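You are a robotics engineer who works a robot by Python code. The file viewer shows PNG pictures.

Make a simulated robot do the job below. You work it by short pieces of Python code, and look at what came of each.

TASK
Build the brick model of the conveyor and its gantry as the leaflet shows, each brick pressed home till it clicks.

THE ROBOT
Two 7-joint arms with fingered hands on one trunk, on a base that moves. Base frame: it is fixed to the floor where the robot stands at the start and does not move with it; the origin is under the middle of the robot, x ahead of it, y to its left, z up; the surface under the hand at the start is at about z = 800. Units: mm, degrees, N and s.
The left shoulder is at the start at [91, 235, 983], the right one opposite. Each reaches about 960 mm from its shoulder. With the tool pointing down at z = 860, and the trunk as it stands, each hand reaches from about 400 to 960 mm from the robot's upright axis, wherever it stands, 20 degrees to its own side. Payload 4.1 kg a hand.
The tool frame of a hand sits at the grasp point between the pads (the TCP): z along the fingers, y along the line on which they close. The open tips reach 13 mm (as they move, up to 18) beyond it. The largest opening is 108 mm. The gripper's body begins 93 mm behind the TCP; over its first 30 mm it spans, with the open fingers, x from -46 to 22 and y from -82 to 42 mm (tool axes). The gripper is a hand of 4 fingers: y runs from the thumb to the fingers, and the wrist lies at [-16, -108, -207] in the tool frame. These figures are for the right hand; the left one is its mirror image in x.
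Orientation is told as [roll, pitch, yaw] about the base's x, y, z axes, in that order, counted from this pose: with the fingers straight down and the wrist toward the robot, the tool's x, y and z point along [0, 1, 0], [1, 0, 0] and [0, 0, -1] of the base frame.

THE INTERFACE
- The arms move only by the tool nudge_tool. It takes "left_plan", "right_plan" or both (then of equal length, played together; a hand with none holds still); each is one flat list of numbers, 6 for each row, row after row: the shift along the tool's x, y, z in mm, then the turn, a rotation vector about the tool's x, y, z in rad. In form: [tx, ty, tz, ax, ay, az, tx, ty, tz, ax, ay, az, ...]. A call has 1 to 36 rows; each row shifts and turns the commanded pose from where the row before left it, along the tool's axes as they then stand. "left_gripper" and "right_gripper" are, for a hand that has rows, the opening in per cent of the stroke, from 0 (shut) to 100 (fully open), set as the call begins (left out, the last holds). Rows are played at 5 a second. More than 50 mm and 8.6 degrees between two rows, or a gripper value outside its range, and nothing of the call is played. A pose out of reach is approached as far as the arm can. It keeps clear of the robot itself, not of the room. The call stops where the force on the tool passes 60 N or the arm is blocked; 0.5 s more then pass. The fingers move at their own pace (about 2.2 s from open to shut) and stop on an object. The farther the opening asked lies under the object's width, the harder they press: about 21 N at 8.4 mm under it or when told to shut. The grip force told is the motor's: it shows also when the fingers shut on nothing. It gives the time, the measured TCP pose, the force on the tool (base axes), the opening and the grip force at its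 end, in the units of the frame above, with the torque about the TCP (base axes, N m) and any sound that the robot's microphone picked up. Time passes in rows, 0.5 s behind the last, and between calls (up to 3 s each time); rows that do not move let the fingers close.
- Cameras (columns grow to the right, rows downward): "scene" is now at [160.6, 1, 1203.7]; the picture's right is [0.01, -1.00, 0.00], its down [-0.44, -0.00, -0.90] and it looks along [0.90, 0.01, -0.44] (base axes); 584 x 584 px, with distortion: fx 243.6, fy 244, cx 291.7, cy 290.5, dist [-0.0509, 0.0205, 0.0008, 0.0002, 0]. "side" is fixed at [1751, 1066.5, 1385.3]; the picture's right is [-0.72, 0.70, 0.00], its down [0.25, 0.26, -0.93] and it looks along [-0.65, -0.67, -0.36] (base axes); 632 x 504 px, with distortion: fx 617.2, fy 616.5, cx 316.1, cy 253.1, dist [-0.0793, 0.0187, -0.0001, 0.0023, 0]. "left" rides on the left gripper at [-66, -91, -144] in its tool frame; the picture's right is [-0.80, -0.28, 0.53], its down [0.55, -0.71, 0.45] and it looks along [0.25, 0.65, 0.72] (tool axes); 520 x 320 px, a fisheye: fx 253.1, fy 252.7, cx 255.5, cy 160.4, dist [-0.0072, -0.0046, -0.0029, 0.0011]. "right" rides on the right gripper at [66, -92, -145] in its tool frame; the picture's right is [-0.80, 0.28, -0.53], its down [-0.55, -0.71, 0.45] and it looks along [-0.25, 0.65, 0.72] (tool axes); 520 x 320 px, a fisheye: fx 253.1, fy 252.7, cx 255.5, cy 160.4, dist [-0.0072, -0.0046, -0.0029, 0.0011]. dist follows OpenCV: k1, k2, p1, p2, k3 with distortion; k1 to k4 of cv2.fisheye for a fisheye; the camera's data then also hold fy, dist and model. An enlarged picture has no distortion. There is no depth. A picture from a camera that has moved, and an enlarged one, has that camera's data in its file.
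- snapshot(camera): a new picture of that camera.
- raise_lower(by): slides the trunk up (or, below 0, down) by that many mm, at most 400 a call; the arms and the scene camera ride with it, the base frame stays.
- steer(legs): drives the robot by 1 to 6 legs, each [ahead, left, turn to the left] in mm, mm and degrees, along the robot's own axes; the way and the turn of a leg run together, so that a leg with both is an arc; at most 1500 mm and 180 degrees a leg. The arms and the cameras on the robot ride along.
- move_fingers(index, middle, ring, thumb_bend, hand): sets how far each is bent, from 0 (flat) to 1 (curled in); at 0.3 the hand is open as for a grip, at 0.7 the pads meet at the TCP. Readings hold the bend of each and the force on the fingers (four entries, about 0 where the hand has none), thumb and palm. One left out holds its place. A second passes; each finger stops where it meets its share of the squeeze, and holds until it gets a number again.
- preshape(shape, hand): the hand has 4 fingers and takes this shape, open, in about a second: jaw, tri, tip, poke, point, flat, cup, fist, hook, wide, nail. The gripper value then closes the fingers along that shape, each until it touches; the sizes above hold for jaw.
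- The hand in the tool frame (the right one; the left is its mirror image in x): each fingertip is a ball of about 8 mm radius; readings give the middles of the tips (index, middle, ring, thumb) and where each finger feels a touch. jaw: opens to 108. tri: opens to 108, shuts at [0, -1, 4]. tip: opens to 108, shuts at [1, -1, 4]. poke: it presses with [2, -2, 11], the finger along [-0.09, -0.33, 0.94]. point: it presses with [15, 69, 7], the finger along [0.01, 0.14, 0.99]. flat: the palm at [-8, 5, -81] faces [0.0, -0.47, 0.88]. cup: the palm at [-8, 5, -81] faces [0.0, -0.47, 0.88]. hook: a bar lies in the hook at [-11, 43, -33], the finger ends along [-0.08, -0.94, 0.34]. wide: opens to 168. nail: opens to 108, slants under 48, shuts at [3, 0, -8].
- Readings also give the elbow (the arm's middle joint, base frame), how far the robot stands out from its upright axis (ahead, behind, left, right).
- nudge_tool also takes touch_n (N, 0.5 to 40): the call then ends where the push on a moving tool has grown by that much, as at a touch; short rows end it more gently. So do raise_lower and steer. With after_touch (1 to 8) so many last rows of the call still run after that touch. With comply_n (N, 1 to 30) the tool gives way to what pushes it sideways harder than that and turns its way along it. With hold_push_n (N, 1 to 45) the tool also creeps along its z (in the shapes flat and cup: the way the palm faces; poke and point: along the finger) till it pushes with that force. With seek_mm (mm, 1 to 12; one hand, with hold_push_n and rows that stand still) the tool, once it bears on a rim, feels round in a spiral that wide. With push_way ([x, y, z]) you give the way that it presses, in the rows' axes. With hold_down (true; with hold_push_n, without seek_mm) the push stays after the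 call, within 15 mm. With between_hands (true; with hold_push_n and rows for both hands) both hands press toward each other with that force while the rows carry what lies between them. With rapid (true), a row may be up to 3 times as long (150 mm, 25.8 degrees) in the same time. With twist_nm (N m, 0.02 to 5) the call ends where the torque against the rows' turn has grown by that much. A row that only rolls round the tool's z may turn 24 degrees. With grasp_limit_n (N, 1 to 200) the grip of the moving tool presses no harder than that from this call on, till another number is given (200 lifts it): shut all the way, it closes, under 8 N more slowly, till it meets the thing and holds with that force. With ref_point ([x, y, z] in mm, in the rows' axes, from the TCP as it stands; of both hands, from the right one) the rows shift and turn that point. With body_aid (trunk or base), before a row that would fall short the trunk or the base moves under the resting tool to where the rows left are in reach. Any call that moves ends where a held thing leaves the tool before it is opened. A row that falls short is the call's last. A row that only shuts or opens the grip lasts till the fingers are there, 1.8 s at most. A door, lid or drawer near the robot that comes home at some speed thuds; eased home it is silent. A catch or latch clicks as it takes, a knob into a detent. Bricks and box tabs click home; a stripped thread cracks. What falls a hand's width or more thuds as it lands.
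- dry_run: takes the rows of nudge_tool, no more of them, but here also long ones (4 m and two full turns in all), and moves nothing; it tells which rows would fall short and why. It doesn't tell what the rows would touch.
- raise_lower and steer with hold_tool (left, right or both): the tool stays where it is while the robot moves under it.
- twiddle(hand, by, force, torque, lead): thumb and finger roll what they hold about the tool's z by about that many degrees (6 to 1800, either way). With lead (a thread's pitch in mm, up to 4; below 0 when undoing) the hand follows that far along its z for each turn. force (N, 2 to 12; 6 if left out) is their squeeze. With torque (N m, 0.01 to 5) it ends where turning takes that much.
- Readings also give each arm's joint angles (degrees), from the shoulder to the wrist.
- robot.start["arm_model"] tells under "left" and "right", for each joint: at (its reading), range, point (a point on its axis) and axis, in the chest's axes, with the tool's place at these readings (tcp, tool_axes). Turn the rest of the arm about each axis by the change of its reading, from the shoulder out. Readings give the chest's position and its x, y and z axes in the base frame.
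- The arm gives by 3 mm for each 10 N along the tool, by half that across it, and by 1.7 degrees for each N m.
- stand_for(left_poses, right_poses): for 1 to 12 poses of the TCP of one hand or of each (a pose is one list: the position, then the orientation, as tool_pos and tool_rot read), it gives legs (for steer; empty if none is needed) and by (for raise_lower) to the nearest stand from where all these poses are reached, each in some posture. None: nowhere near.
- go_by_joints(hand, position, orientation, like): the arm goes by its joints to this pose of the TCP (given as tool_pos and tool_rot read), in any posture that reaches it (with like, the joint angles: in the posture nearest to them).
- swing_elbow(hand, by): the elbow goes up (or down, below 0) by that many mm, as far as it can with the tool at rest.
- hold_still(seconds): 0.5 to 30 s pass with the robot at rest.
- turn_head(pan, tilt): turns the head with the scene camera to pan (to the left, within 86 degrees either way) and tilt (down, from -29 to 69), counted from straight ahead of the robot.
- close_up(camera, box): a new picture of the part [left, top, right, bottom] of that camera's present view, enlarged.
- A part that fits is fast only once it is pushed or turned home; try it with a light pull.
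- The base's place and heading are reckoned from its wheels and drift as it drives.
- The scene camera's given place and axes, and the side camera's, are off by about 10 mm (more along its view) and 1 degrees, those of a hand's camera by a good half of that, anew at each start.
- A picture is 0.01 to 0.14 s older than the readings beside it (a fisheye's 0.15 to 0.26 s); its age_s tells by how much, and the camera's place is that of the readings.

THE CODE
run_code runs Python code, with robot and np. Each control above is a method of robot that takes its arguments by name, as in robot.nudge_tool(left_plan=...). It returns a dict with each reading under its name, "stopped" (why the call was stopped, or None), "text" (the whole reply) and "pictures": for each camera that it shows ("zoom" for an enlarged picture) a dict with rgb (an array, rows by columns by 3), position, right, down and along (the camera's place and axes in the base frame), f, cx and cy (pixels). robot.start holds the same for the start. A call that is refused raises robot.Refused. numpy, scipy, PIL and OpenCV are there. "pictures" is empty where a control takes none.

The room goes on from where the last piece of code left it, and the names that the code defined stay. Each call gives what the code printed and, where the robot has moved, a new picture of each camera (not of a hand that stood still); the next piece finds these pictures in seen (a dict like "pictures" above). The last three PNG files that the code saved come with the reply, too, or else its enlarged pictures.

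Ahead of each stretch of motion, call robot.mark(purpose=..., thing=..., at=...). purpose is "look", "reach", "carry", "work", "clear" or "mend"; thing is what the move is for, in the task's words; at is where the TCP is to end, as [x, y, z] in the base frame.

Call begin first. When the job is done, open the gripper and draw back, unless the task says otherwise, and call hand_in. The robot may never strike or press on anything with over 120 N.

Request:
begin()

```text
The code runs in /workdir/runs/start0.
clock: 0.0
left_tool_pos: [621.9, 259.4, 1042.5]
left_tool_rot: [0.0, 0.1, 0.0]
left_wrist_force: [-0.1, -0.9, -0.3]
left_ft_torque: [0.0, -0.01, -0.01]
left_grip_width: 107.5
left_finger_force: 0.1
left_shape: jaw
left_bend: [0.3, 0.3, 0.3, 0.3]
left_finger forces: [0.1, 0.1, 0.0, 0.1, 0.0, 0.0]
left_fingertips: [[-9.1, 60.3, 3.8], [9.2, 61.9, 4.3], [27.0, 62.4, -0.5], [6.6, -60.4, 2.0]]
left_joint angles: [73.7, 56.4, -22.2, 114.1, 69.3, -115.4, 56.0]
left_elbow: [390.8, 473.8, 997.1]
right_tool_pos: [527.8, -192.6, 992.9]
right_tool_rot: [-0.1, 0.1, 0.0]
right_wrist_force: [-1.0, 0.3, 0.2]
right_ft_torque: [0.03, -0.03, -0.04]
right_grip_width: 107.9
right_finger_force: 0.1
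right_shape: jaw
right_bend: [0.3, 0.3, 0.3, 0.3]
right_finger forces: [0.1, 0.0, 0.1, 0.1, 0.0, 0.1]
right_fingertips: [[9.1, 61.4, 3.8], [-9.9, 62.3, 3.7], [-28.7, 62.0, 0.3], [-7.1, -61.2, 1.7]]
right_joint angles: [84.5, 68.5, -38.8, 113.8, -99.9, 102.0, -120.0]
right_elbow: [346.5, -507.6, 1068.8]
trunk travel left (down, up): [-475.0, 465.0]
robot x, y, heading: [-1.3, -2.2, 0.4]
stands out: [704.0, 289.0, 557.0, 586.0]
chest position: [3.4, 0.1, 968.4]
chest axes: [[1.0, 0.0, -0.0041], [0.0, 1.0, 0.0], [0.0041, 0.0, 1.0]]
head pan, tilt: [0.5, 25.7]
at 0 s; pictures: scene, right, left, side
```

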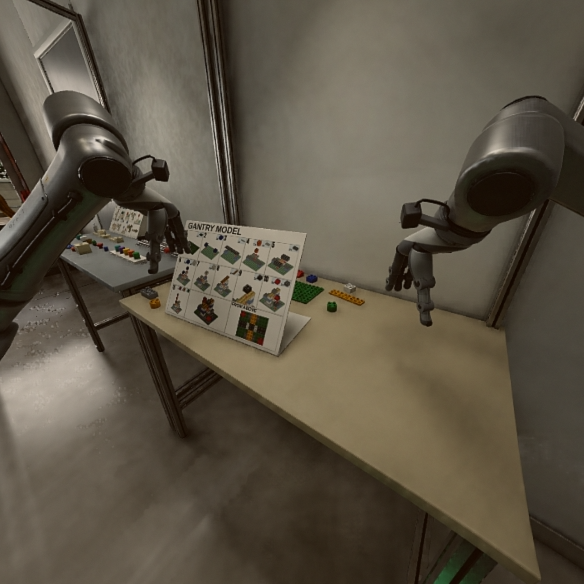

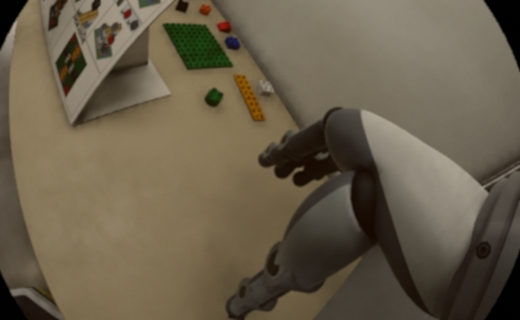

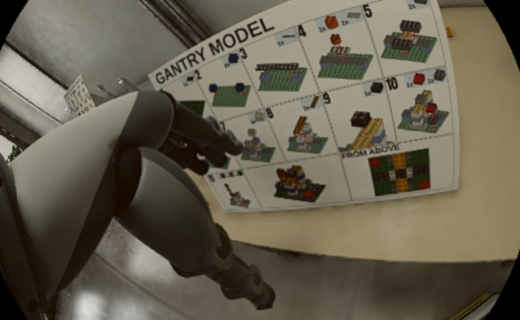

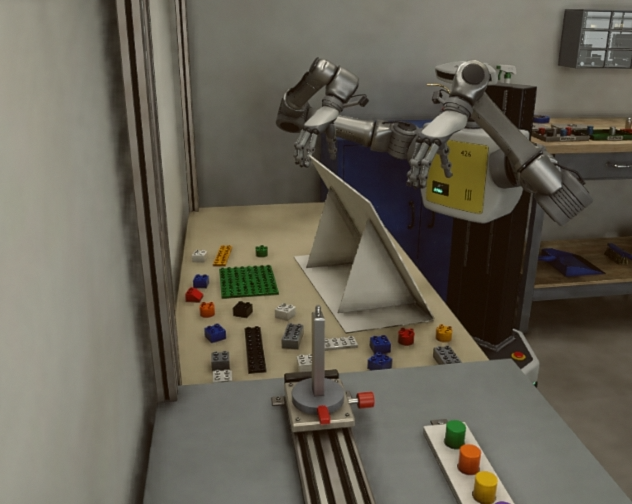

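```python
print(robot.start.keys())
print(robot.start['arm_model'])
from PIL import Image
import cv2
def save(p,name,scale=1):
    im=Image.fromarray(np.asarray(p['rgb'] if isinstance(p,dict) else p).astype(np.uint8))
    if scale!=1: im=im.resize((int(im.width*scale),int(im.height*scale)),Image.LANCZOS)
    im.save(name)
r=robot.close_up(camera='scene',box=[160,210,320,370])
print(r['text']); print({k:v for k,v in r['pictures']['zoom'].items() if k!='rgb'}); print(r['pictures']['zoom']['rgb'].shape)
save(r['pictures']['zoom'],'a.png')
r=robot.close_up(camera='left',box=[150,0,470,230])
save(r['pictures']['zoom'],'b.png')
r=robot.close_up(camera='side',box=[170,220,470,400])
save(r['pictures']['zoom'],'c.png')
```

```text
dict_keys(['stopped', 'text', 'clock', 'left_tool_pos', 'left_tool_rot', 'left_wrist_force', 'left_ft_torque', 'left_grip_width', 'left_finger_force', 'left_shape', 'left_bend', 'left_finger forces', 'left_fingertips', 'left_joint angles', 'left_elbow', 'right_tool_pos', 'right_tool_rot', 'right_wrist_force', 'right_ft_torque', 'right_grip_width', 'right_finger_force', 'right_shape', 'right_bend', 'right_finger forces', 'right_fingertips', 'right_joint angles', 'right_elbow', 'trunk travel left (down, up)', 'robot x, y, heading', 'stands out', 'chest position', 'chest axes', 'head pan, tilt', 'pictures', 'arm_model'])
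{'left': {'at': [73.7, 56.41, -22.15, 114.05, 69.3, -115.42, 55.97], 'range': [[-66.0, 170.0], [-23.0, 147.0], [-147.0, 147.0], [2.0, 144.0], [-164.0, 164.0], [-115.0, 115.0], [-172.0, 172.0]], 'point': [[66.0, 165.7, 0.6], [86.8, 234.6, 15.6], [172.2, 311.4, 13.6], [386.8, 474.1, 30.9], [429.4, 407.5, 107.8], [503.8, 275.8, 286.0], [537.3, 275.8, 242.3]], 'axis': [[0.0012, -0.9553, -0.2955], [0.2769, -0.2836, 0.9181], [-0.7436, -0.6684, 0.0178], [0.4593, -0.5299, -0.7129], [-0.1407, 0.7491, -0.6474], [-0.6581, -0.5593, -0.5041], [-0.6077, -0.0007, 0.7942]], 'slides': [False, False, False, False, False, False, False], 'tcp': [613.6, 259.8, 79.8], 'tool_axes': [[-0.0001, 1.0, 0.0008], [1.0, 0.0001, 0.0073], [0.0073, 0.0008, -1.0]]}, 'right': {'at': [84.47, 68.54, -38.8, 113.8, -99.86, 102.0, -120.0], 'range': [[-66.0, 170.0], [-23.0, 147.0], [-147.0, 147.0], [2.0, 144.0], [-164.0, 164.0], [-115.0, 115.0], [-172.0, 172.0]], 'point': [[66.0, -165.7, 0.6], [87.6, -233.4, 19.4], [158.9, -321.2, 39.6], [342.9, -507.3, 105.2], [395.6, -432.4, 166.5], [409.5, -209.6, 236.0], [442.9, -209.6, 192.3]], 'axis': [[-0.0012, -0.9553, 0.2955], [-0.0924, -0.2942, -0.9513], [0.6209, -0.7639, 0.1759], [-0.5488, -0.2633, 0.7934], [0.2617, 0.8473, 0.4622], [-0.6882, 0.4996, -0.5261], [0.6074, 0.0003, -0.7944]], 'slides': [False, False, False, False, False, False, False], 'tcp': [519.2, -193.4, 29.8], 'tool_axes': [[-0.0006, 1.0, -0.0001], [1.0, 0.0006, 0.007], [0.007, -0.0001, -1.0]]}}
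3.59 times; it has an f, cx and cy of its own
{'position': array([1.6060e+02, 1.0000e+00, 1.2037e+03]), 'right': array([ 0.0095, -1.    ,  0.    ]), 'down': array([-0.4369, -0.0041, -0.8995]), 'along': array([ 0.8995,  0.0086, -0.4369]), 'f': 874.6, 'cx': 481.5, 'cy': 294.1, 'age_s': 0.045}
(584, 584, 3)
at 0 s; pictures: a.png, b.png, c.png
```

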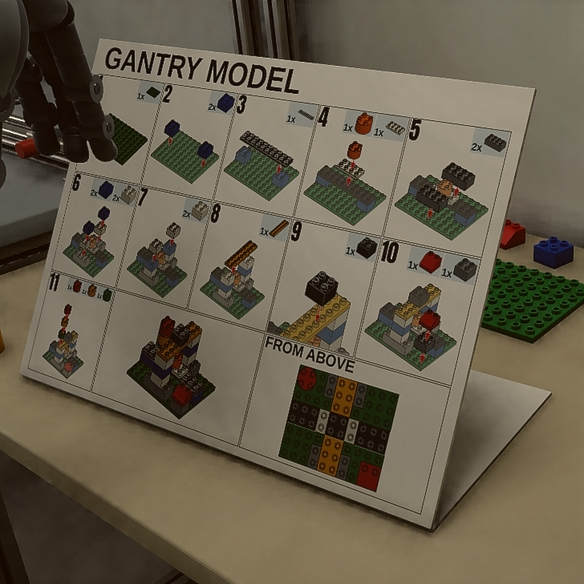

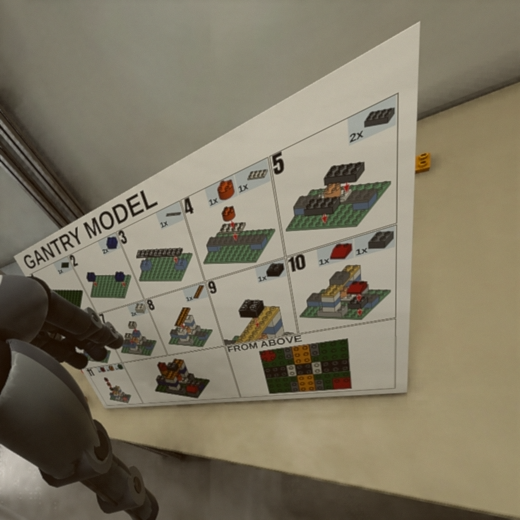

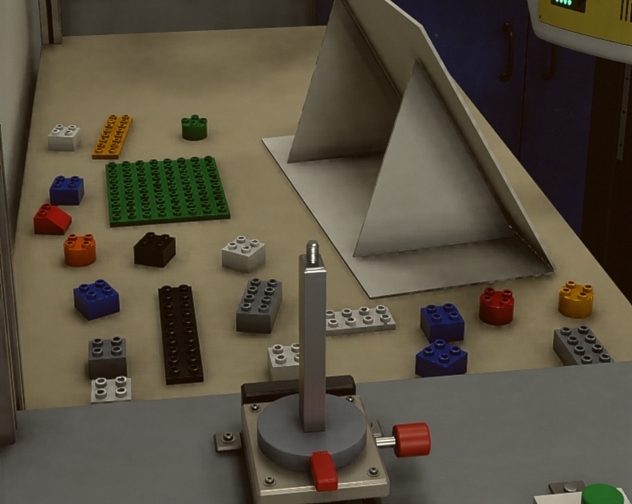

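```python
Z={}
for n,b in {'a':[165,215,262,312],'b':[215,220,312,317],'c':[165,265,262,362],'d':[210,265,307,362]}.items():
    r=robot.close_up(camera='scene',box=b); Z[n]=r['pictures']['zoom']
def bright(a,g=1.5):
    return np.clip(np.asarray(a).astype(float)*g,0,255).astype(np.uint8)
save(bright(Z['a']['rgb']),'a.png',2);save(bright(Z['b']['rgb']),'b.png',2);save(bright(Z['d']['rgb']),'c.png',2)
```

```text
at 0 s; pictures: a.png, b.png, c.png
```

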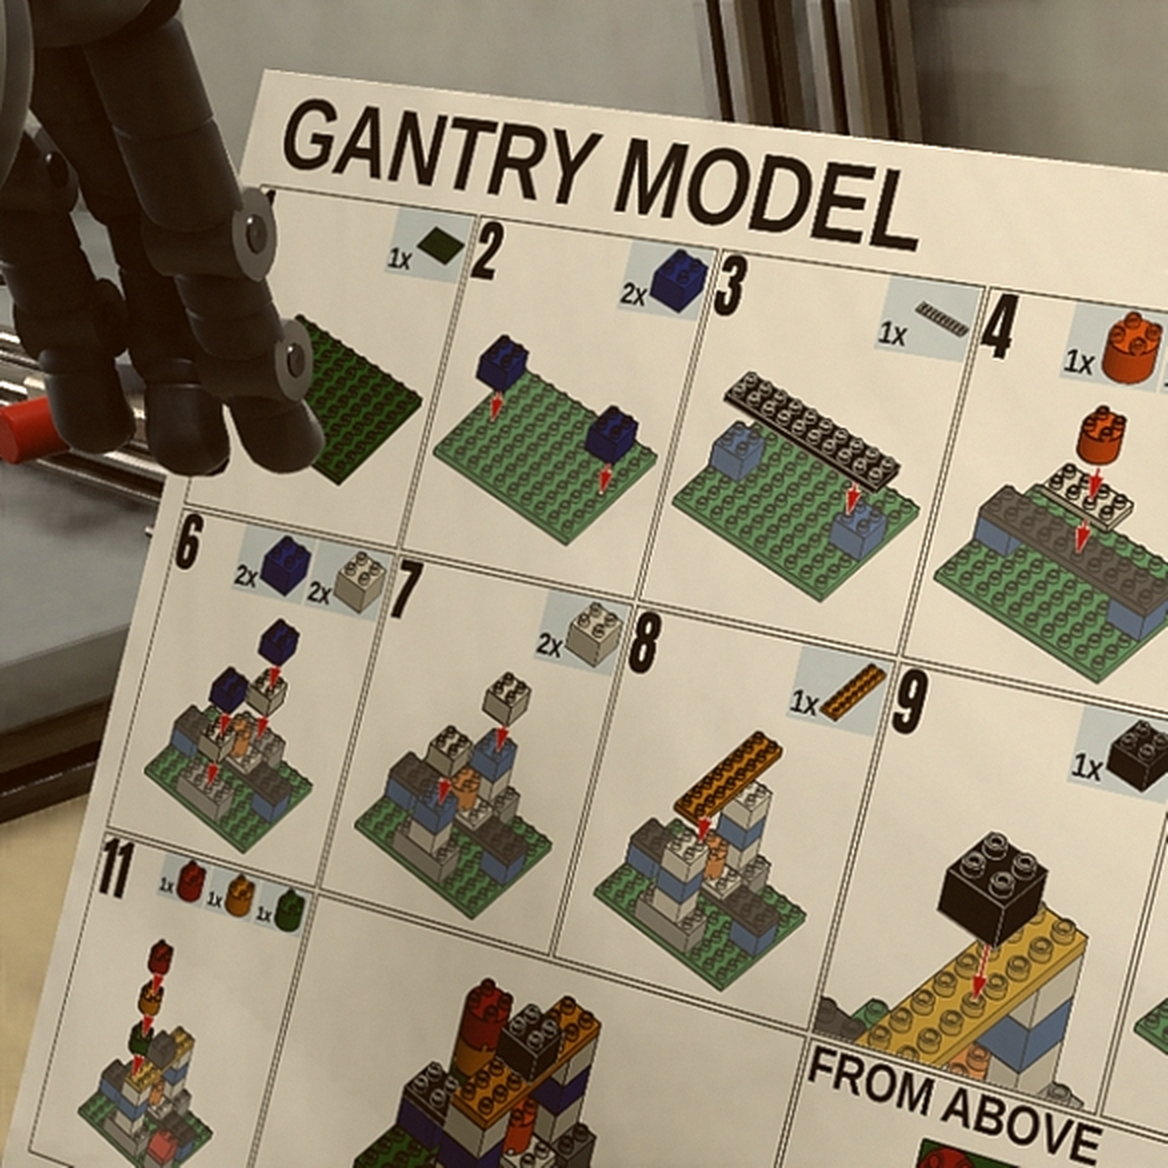

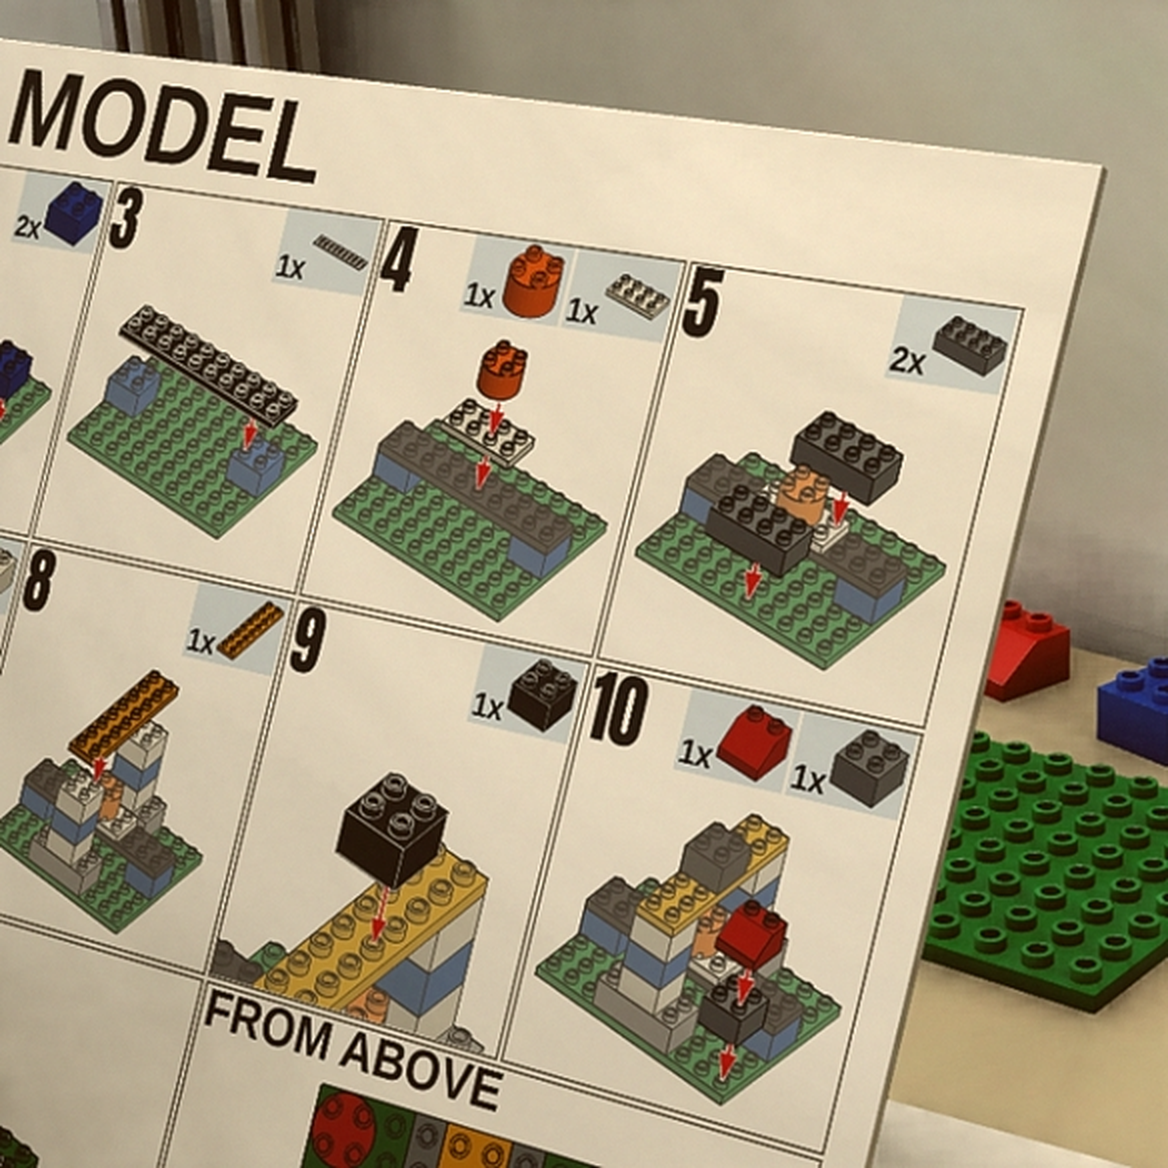

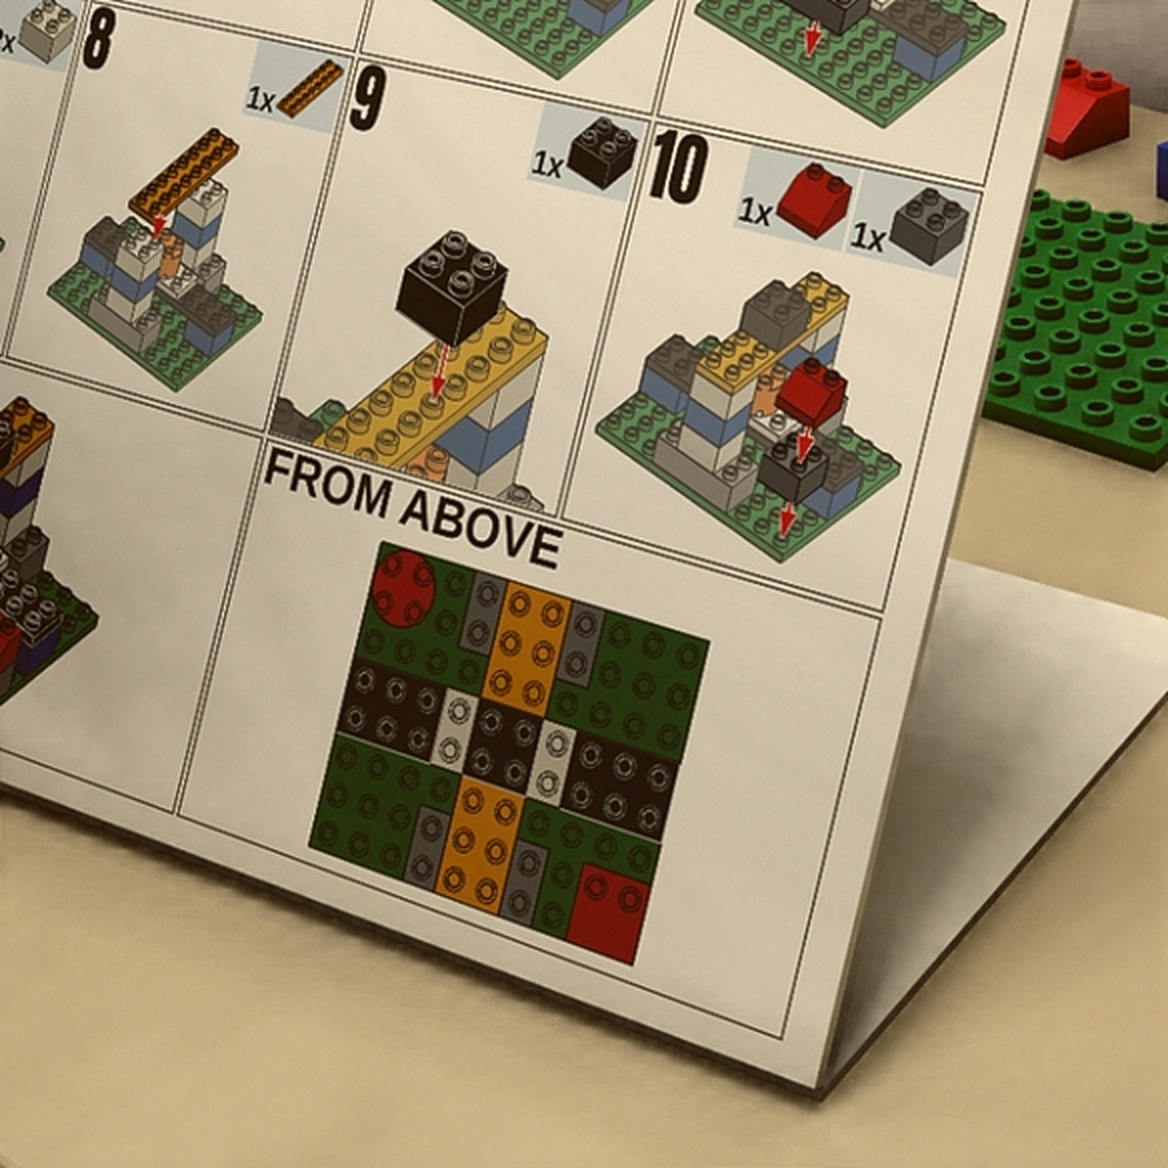

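```python
def ray(p,u,v):
    f=p['f']
    d=np.array(p['along'])+np.array(p['right'])*(u-p['cx'])/f+np.array(p['down'])*(v-p['cy'])/f
    return d/np.linalg.norm(d)
def proj(p,X):
    X=np.atleast_2d(X)-np.array(p['position'])
    z=X@np.array(p['along'])
    return np.stack([p['cx']+p['f']*(X@np.array(p['right']))/z,p['cy']+p['f']*(X@np.array(p['down']))/z],-1)
def onz(p,u,v,z):
    d=ray(p,u,v);o=np.array(p['position']);return o+d*(z-o[2])/d[2]
r=robot.close_up(camera='scene',box=[160,210,320,370]);W=r['pictures']['zoom']
corners=[(100,39),(537,88),(432,529),(20,374)]
dirs=[ray(W,*c) for c in corners]
outW,outH=2400,1700
def rect(p):
    src=proj(p,np.array(p['position'])+np.array(dirs)*1000).astype(np.float32)
    H=cv2.getPerspectiveTransform(src,np.float32([[0,0],[outW,0],[outW,outH],[0,outH]]))
    im=cv2.warpPerspective(np.asarray(p['rgb']),H,(outW,outH),flags=cv2.INTER_CUBIC)
    m=cv2.warpPerspective(np.ones(p['rgb'].shape[:2],np.uint8)*255,H,(outW,outH))
    return im,m>250
acc=np.zeros((outH,outW,3));w=np.zeros((outH,outW,1))
for k in Z:
    im,m=rect(Z[k]);acc+=im*m[...,None];w+=m[...,None]
L=acc/np.maximum(w,1)
L=bright(255*(L/255)**0.75,1.25)
save(L[1080:1700,0:1500],'a.png');save(L[1080:1700,1400:2400],'b.png',1.4);save(L[620:1180,0:1500],'c.png')
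```

```text
at 0 s; pictures: a.png, b.png, c.png
```

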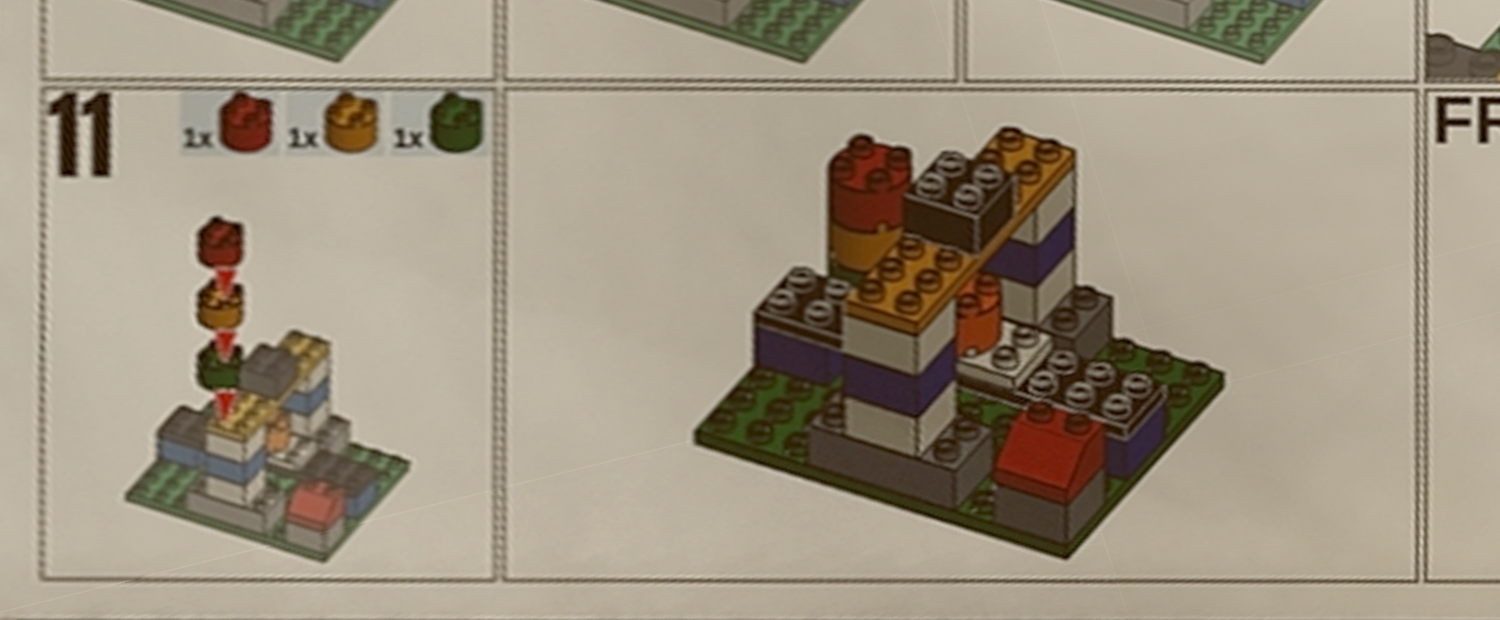

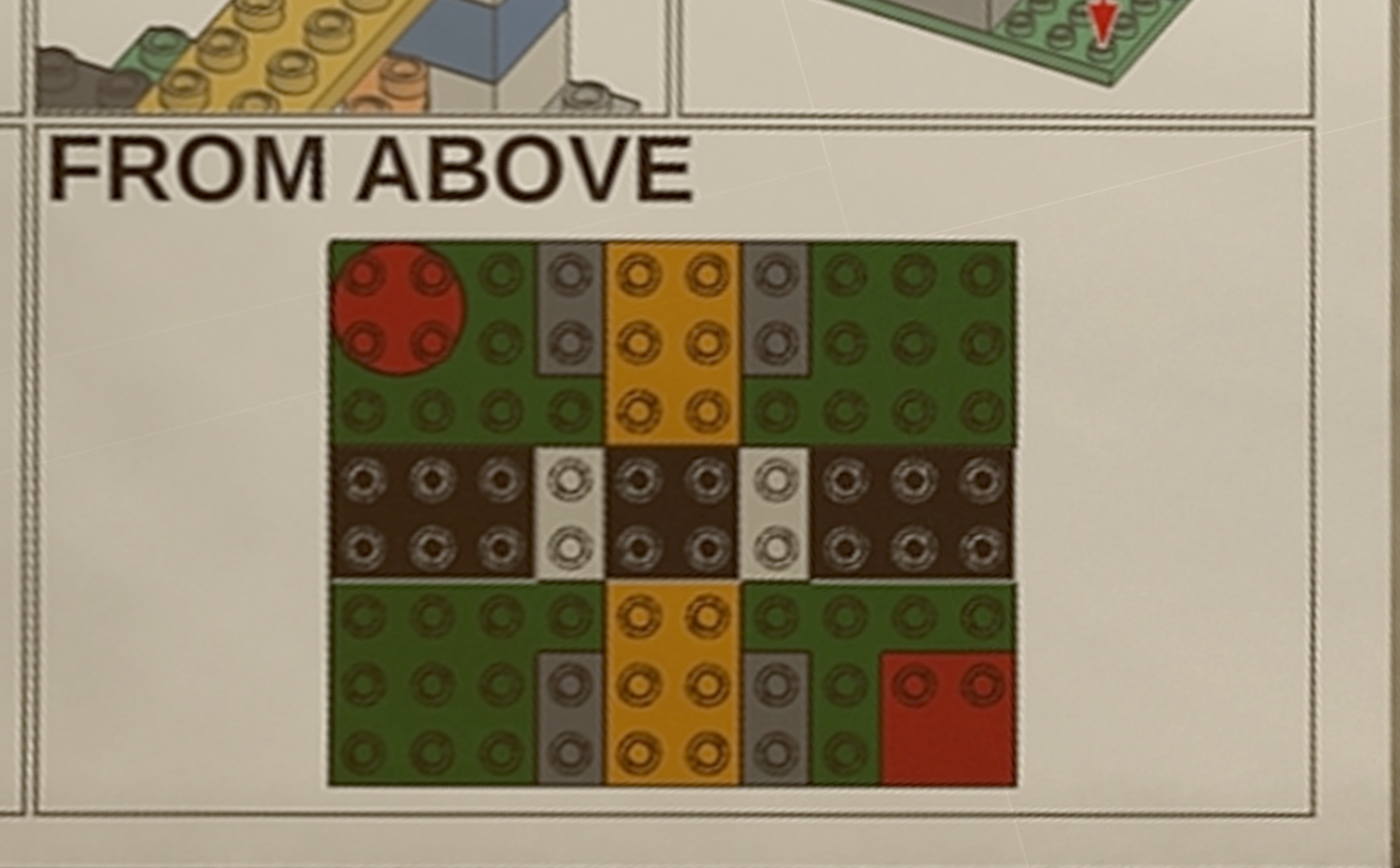

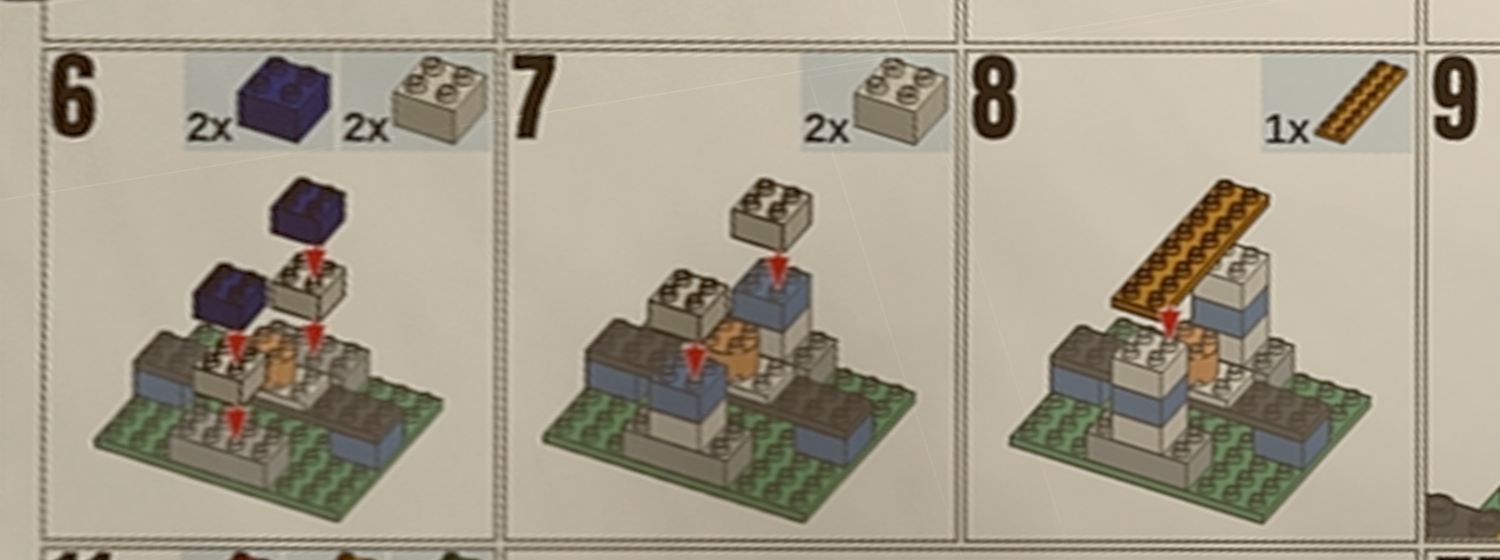

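```python
save(L[250:650,0:2400],'d.png')
from PIL import ImageDraw
def ortho(p,x0,x1,y0,y1,z,s=1.0,grid=100):
    # image: up = +x, left = +y
    xs=np.arange(x1,x0,-1/s);ys=np.arange(y1,y0,-1/s)
    X,Y=np.meshgrid(xs,ys,indexing='ij')
    P=np.stack([X,Y,np.full_like(X,z)],-1).reshape(-1,3)
    uv=proj(p,P).reshape(X.shape+(2,)).astype(np.float32)
    im=cv2.remap(np.asarray(p['rgb']),uv[...,0],uv[...,1],cv2.INTER_CUBIC)
    im=Image.fromarray(bright(im,1.4));d=ImageDraw.Draw(im)
    if grid:
        for x in np.arange(np.ceil(x0/grid)*grid,x1,grid):
            d.line([(0,(x1-x)*s),(im.width,(x1-x)*s)],fill=(0,255,255));d.text((2,(x1-x)*s),f'x{x:.0f}',fill=(255,0,0))
        for y in np.arange(np.ceil(y0/grid)*grid,y1,grid):
            d.line([((y1-y)*s,0),((y1-y)*s,im.height)],fill=(0,255,255));d.text(((y1-y)*s,2),f'y{y:.0f}',fill=(255,0,0))
    return np.asarray(im)
S=robot.close_up(camera='side',box=[140,150,560,485])['pictures']['zoom']
C=robot.close_up(camera='scene',box=[60,100,580,584])['pictures']['zoom']
save(ortho(S,200,1400,-500,900,800,0.8),'a.png');save(ortho(C,200,1400,-500,900,800,0.8),'b.png')
```

```text
at 0 s; pictures: a.png, b.png
```

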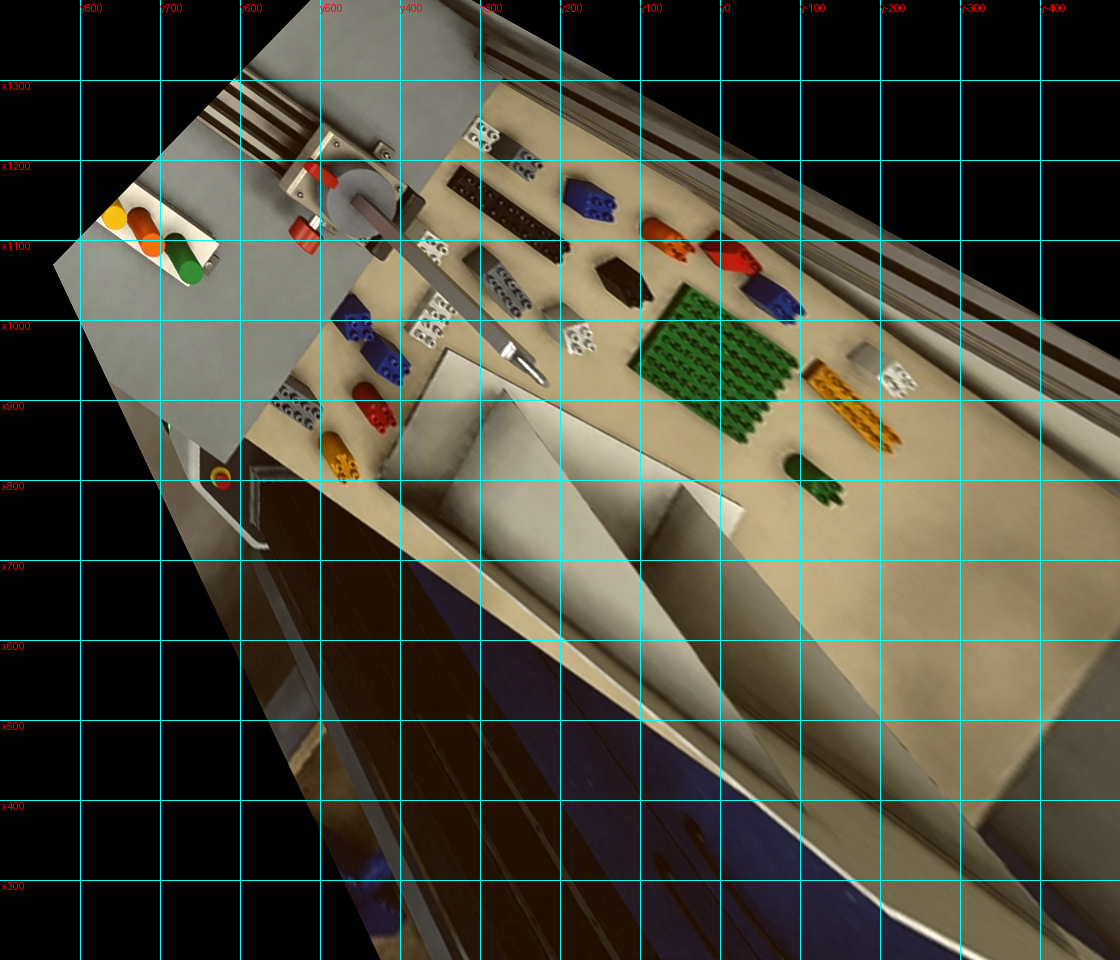

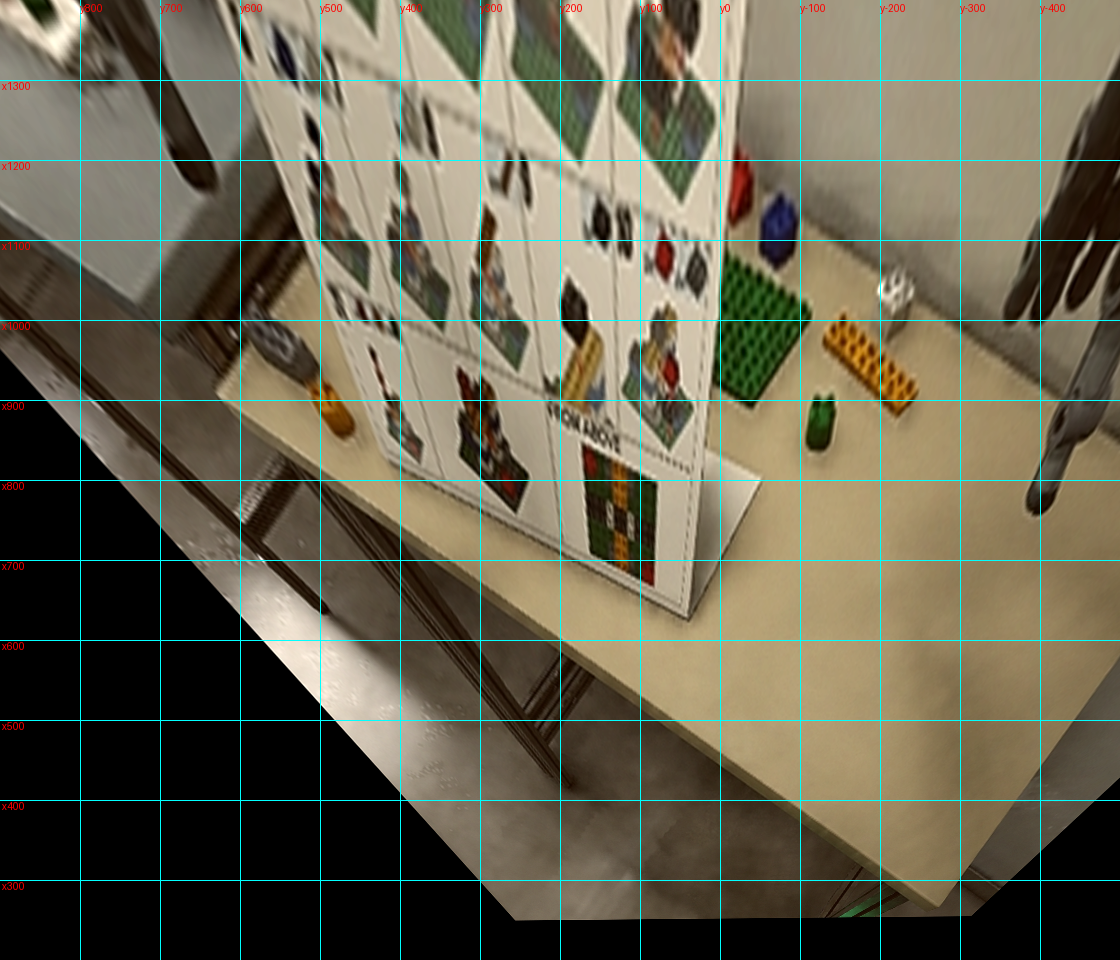

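```python
S1=robot.close_up(camera='side',box=[175,235,305,339])['pictures']['zoom']
S2=robot.close_up(camera='side',box=[190,295,340,415])['pictures']['zoom']
R1=robot.close_up(camera='right',box=[140,0,300,130])['pictures']['zoom']
for p in (S1,S2,R1): print(p['rgb'].shape,{k:v for k,v in p.items() if k!='rgb'})
save(bright(S1['rgb']),'a.png',2);save(bright(S2['rgb']),'b.png',2);save(bright(R1['rgb']),'c.png',2)
```

```text
(504, 632, 3) {'position': array([1751. , 1066.5, 1385.3]), 'right': array([-0.7166,  0.6975,  0.    ]), 'down': array([ 0.2543,  0.2613, -0.9312]), 'along': array([-0.6494, -0.6673, -0.3646]), 'f': 2970.1, 'cx': 684.7, 'cy': 87.5, 'age_s': 0.04}
(504, 632, 3) {'position': array([1751. , 1066.5, 1385.3]), 'right': array([-0.7166,  0.6975,  0.    ]), 'down': array([ 0.2543,  0.2613, -0.9312]), 'along': array([-0.6494, -0.6673, -0.3646]), 'f': 2558.0, 'cx': 530.5, 'cy': -174.2, 'age_s': 0.04}
(520, 520, 3) {'position': array([ 435.8, -127.5, 1137.9]), 'right': array([ 0.2864, -0.7972,  0.5316]), 'down': array([-0.7058, -0.5507, -0.4456]), 'along': array([ 0.648 , -0.2476, -0.7203]), 'f': 655.6, 'cx': 383.7, 'cy': 566.7, 'age_s': 0.223}
at 0 s; pictures: a.png, b.png, c.png
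```

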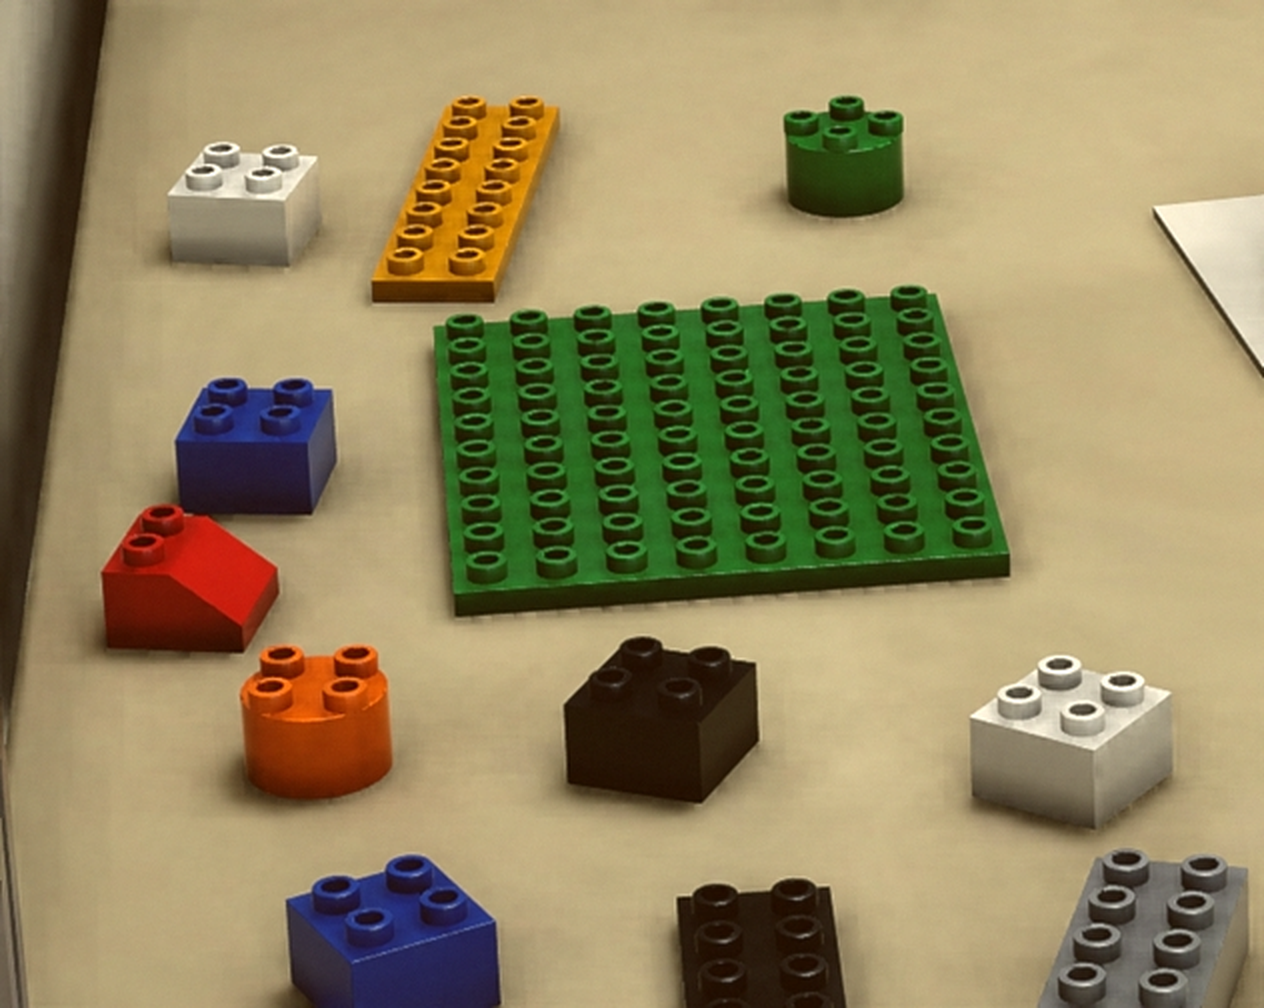

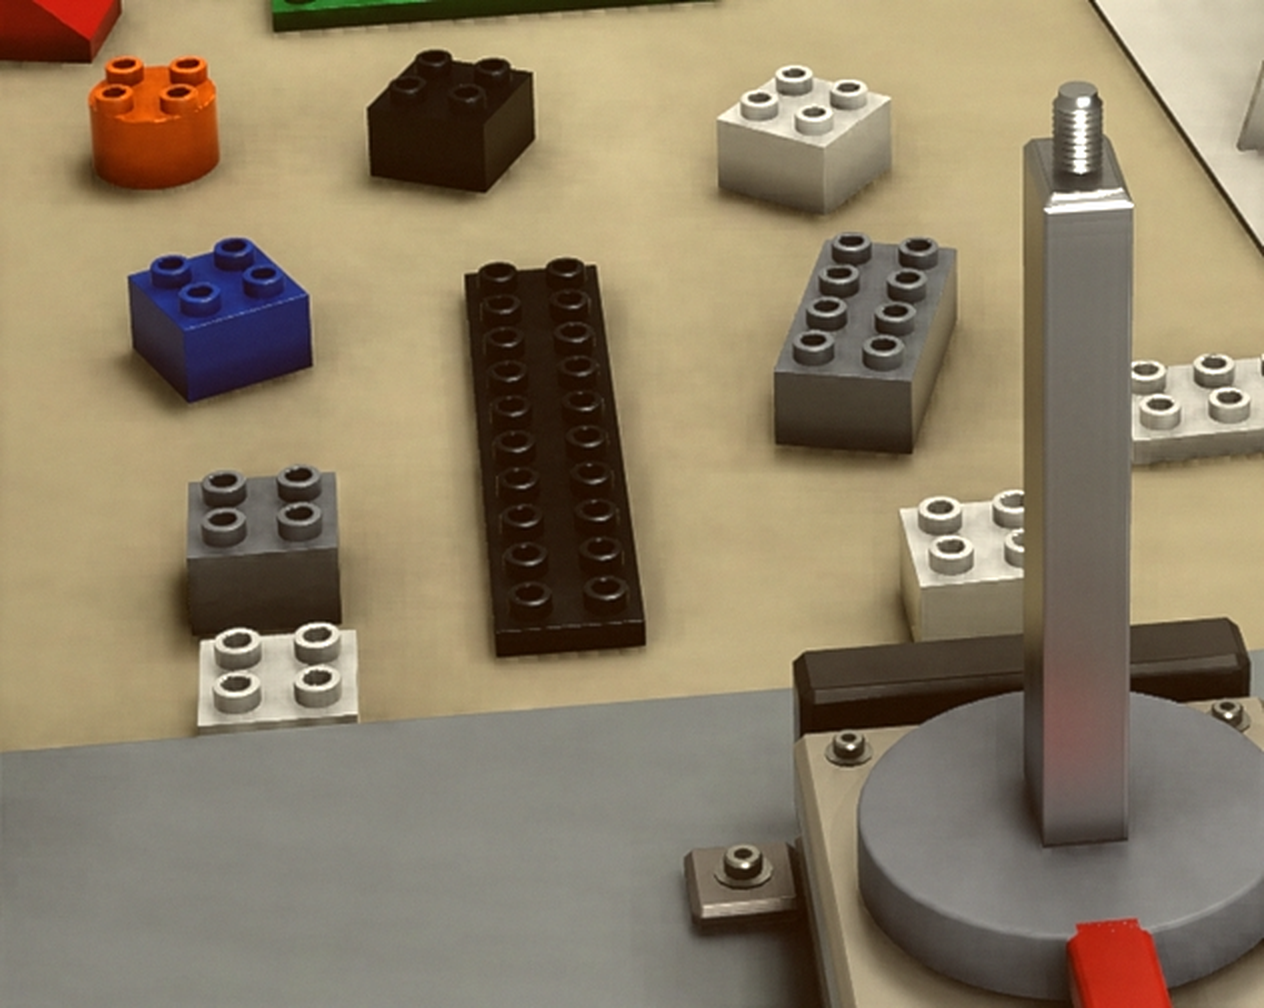

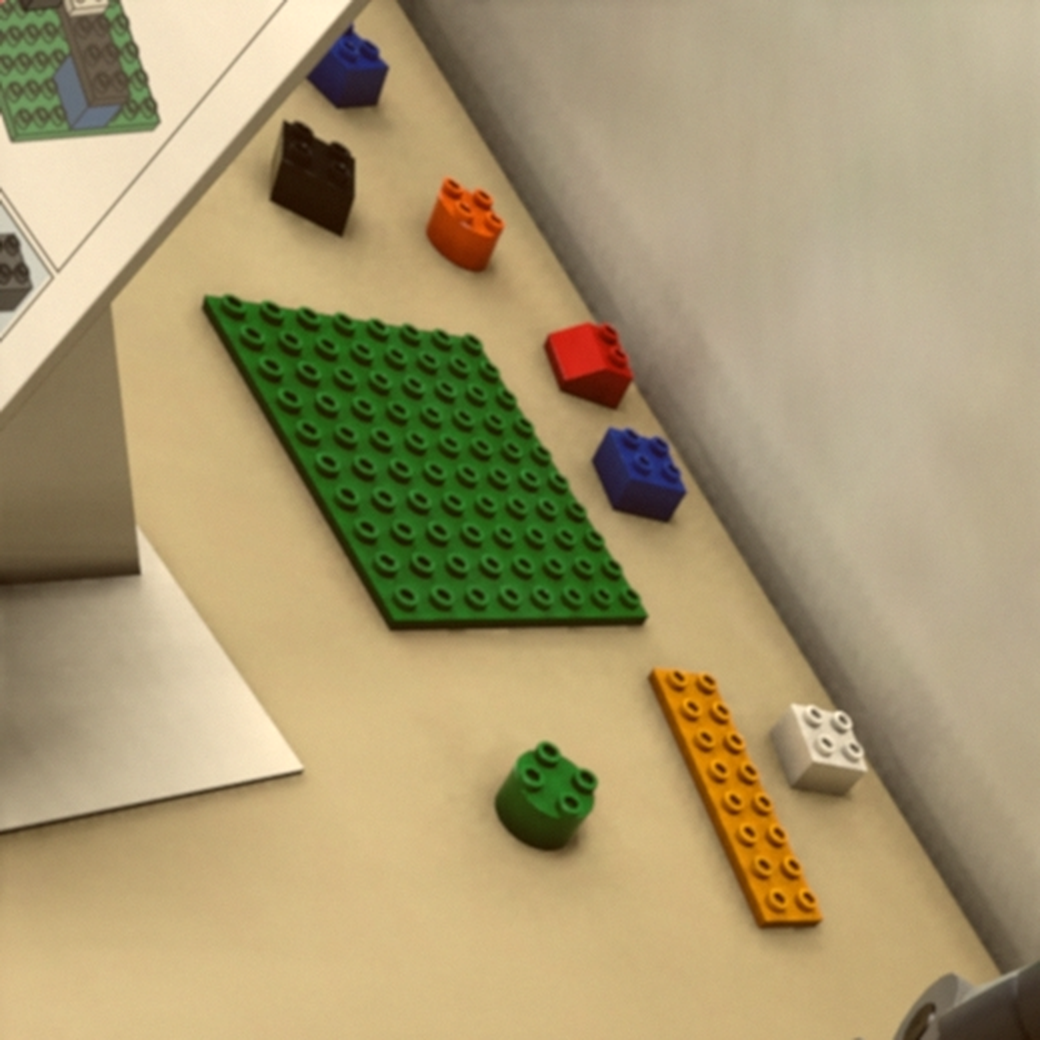

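```python
def d2(u,v,s=2): return ((u+.5)/s-.5,(v+.5)/s-.5)
def tri(obs):
    A=np.zeros((3,3));b=np.zeros(3)
    for p,uv in obs:
        d=ray(p,*uv);M=np.eye(3)-np.outer(d,d);A+=M;b+=M@np.array(p['position'])
    X=np.linalg.solve(A,b)
    return X,[round(float(np.linalg.norm(np.cross(X-np.array(p['position']),ray(p,*uv)))),1) for p,uv in obs]
np.set_printoptions(precision=2,suppress=True,linewidth=150)
pl={'FL':((971,526),(233,303)),'BL':((486,562),(471,341)),'FR':((909,293),(406,595)),'BR':((464,321),(630,595))}
T={}
for k,(a,b) in pl.items():
    T[k],e=tri([(S1,d2(*a)),(R1,d2(*b))]);print(k,T[k],e)
print(np.linalg.norm(T['FL']-T['FR'])/9,np.linalg.norm(T['BL']-T['BR'])/9,np.linalg.norm(T['FL']-T['BL'])/7,np.linalg.norm(T['FR']-T['BR'])/7)
print('foot corner',tri([(S1,d2(1154,207)),(R1,d2(302,770)),(W,(551,392))]))
SS=robot.close_up(camera='side',box=[280,140,460,340])['pictures']['zoom']
save(bright(SS['rgb']),'a.png',2)
C1=robot.close_up(camera='scene',box=[280,250,380,350])['pictures']['zoom']
save(bright(C1['rgb']),'b.png',2)
C2=robot.close_up(camera='scene',box=[60,200,200,340])['pictures']['zoom']
save(bright(C2['rgb']),'c.png',2)
```

```text
FL [935.76  92.28 801.87] [1.9, 1.9]
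BL [1028.48   29.49  801.7 ] [1.2, 1.2]
FR [854.19 -28.35 802.24] [2.9, 2.9]
BR [947.01 -91.13 802.41] [1.7, 1.7]
16.180277445181943 16.17321843814361 15.996796216970568 16.009141948639357
foot corner (array([761.54, -44.3 , 804.4 ]), [12.1, 8.0, 17.7])
at 0 s; pictures: a.png, b.png, c.png
```

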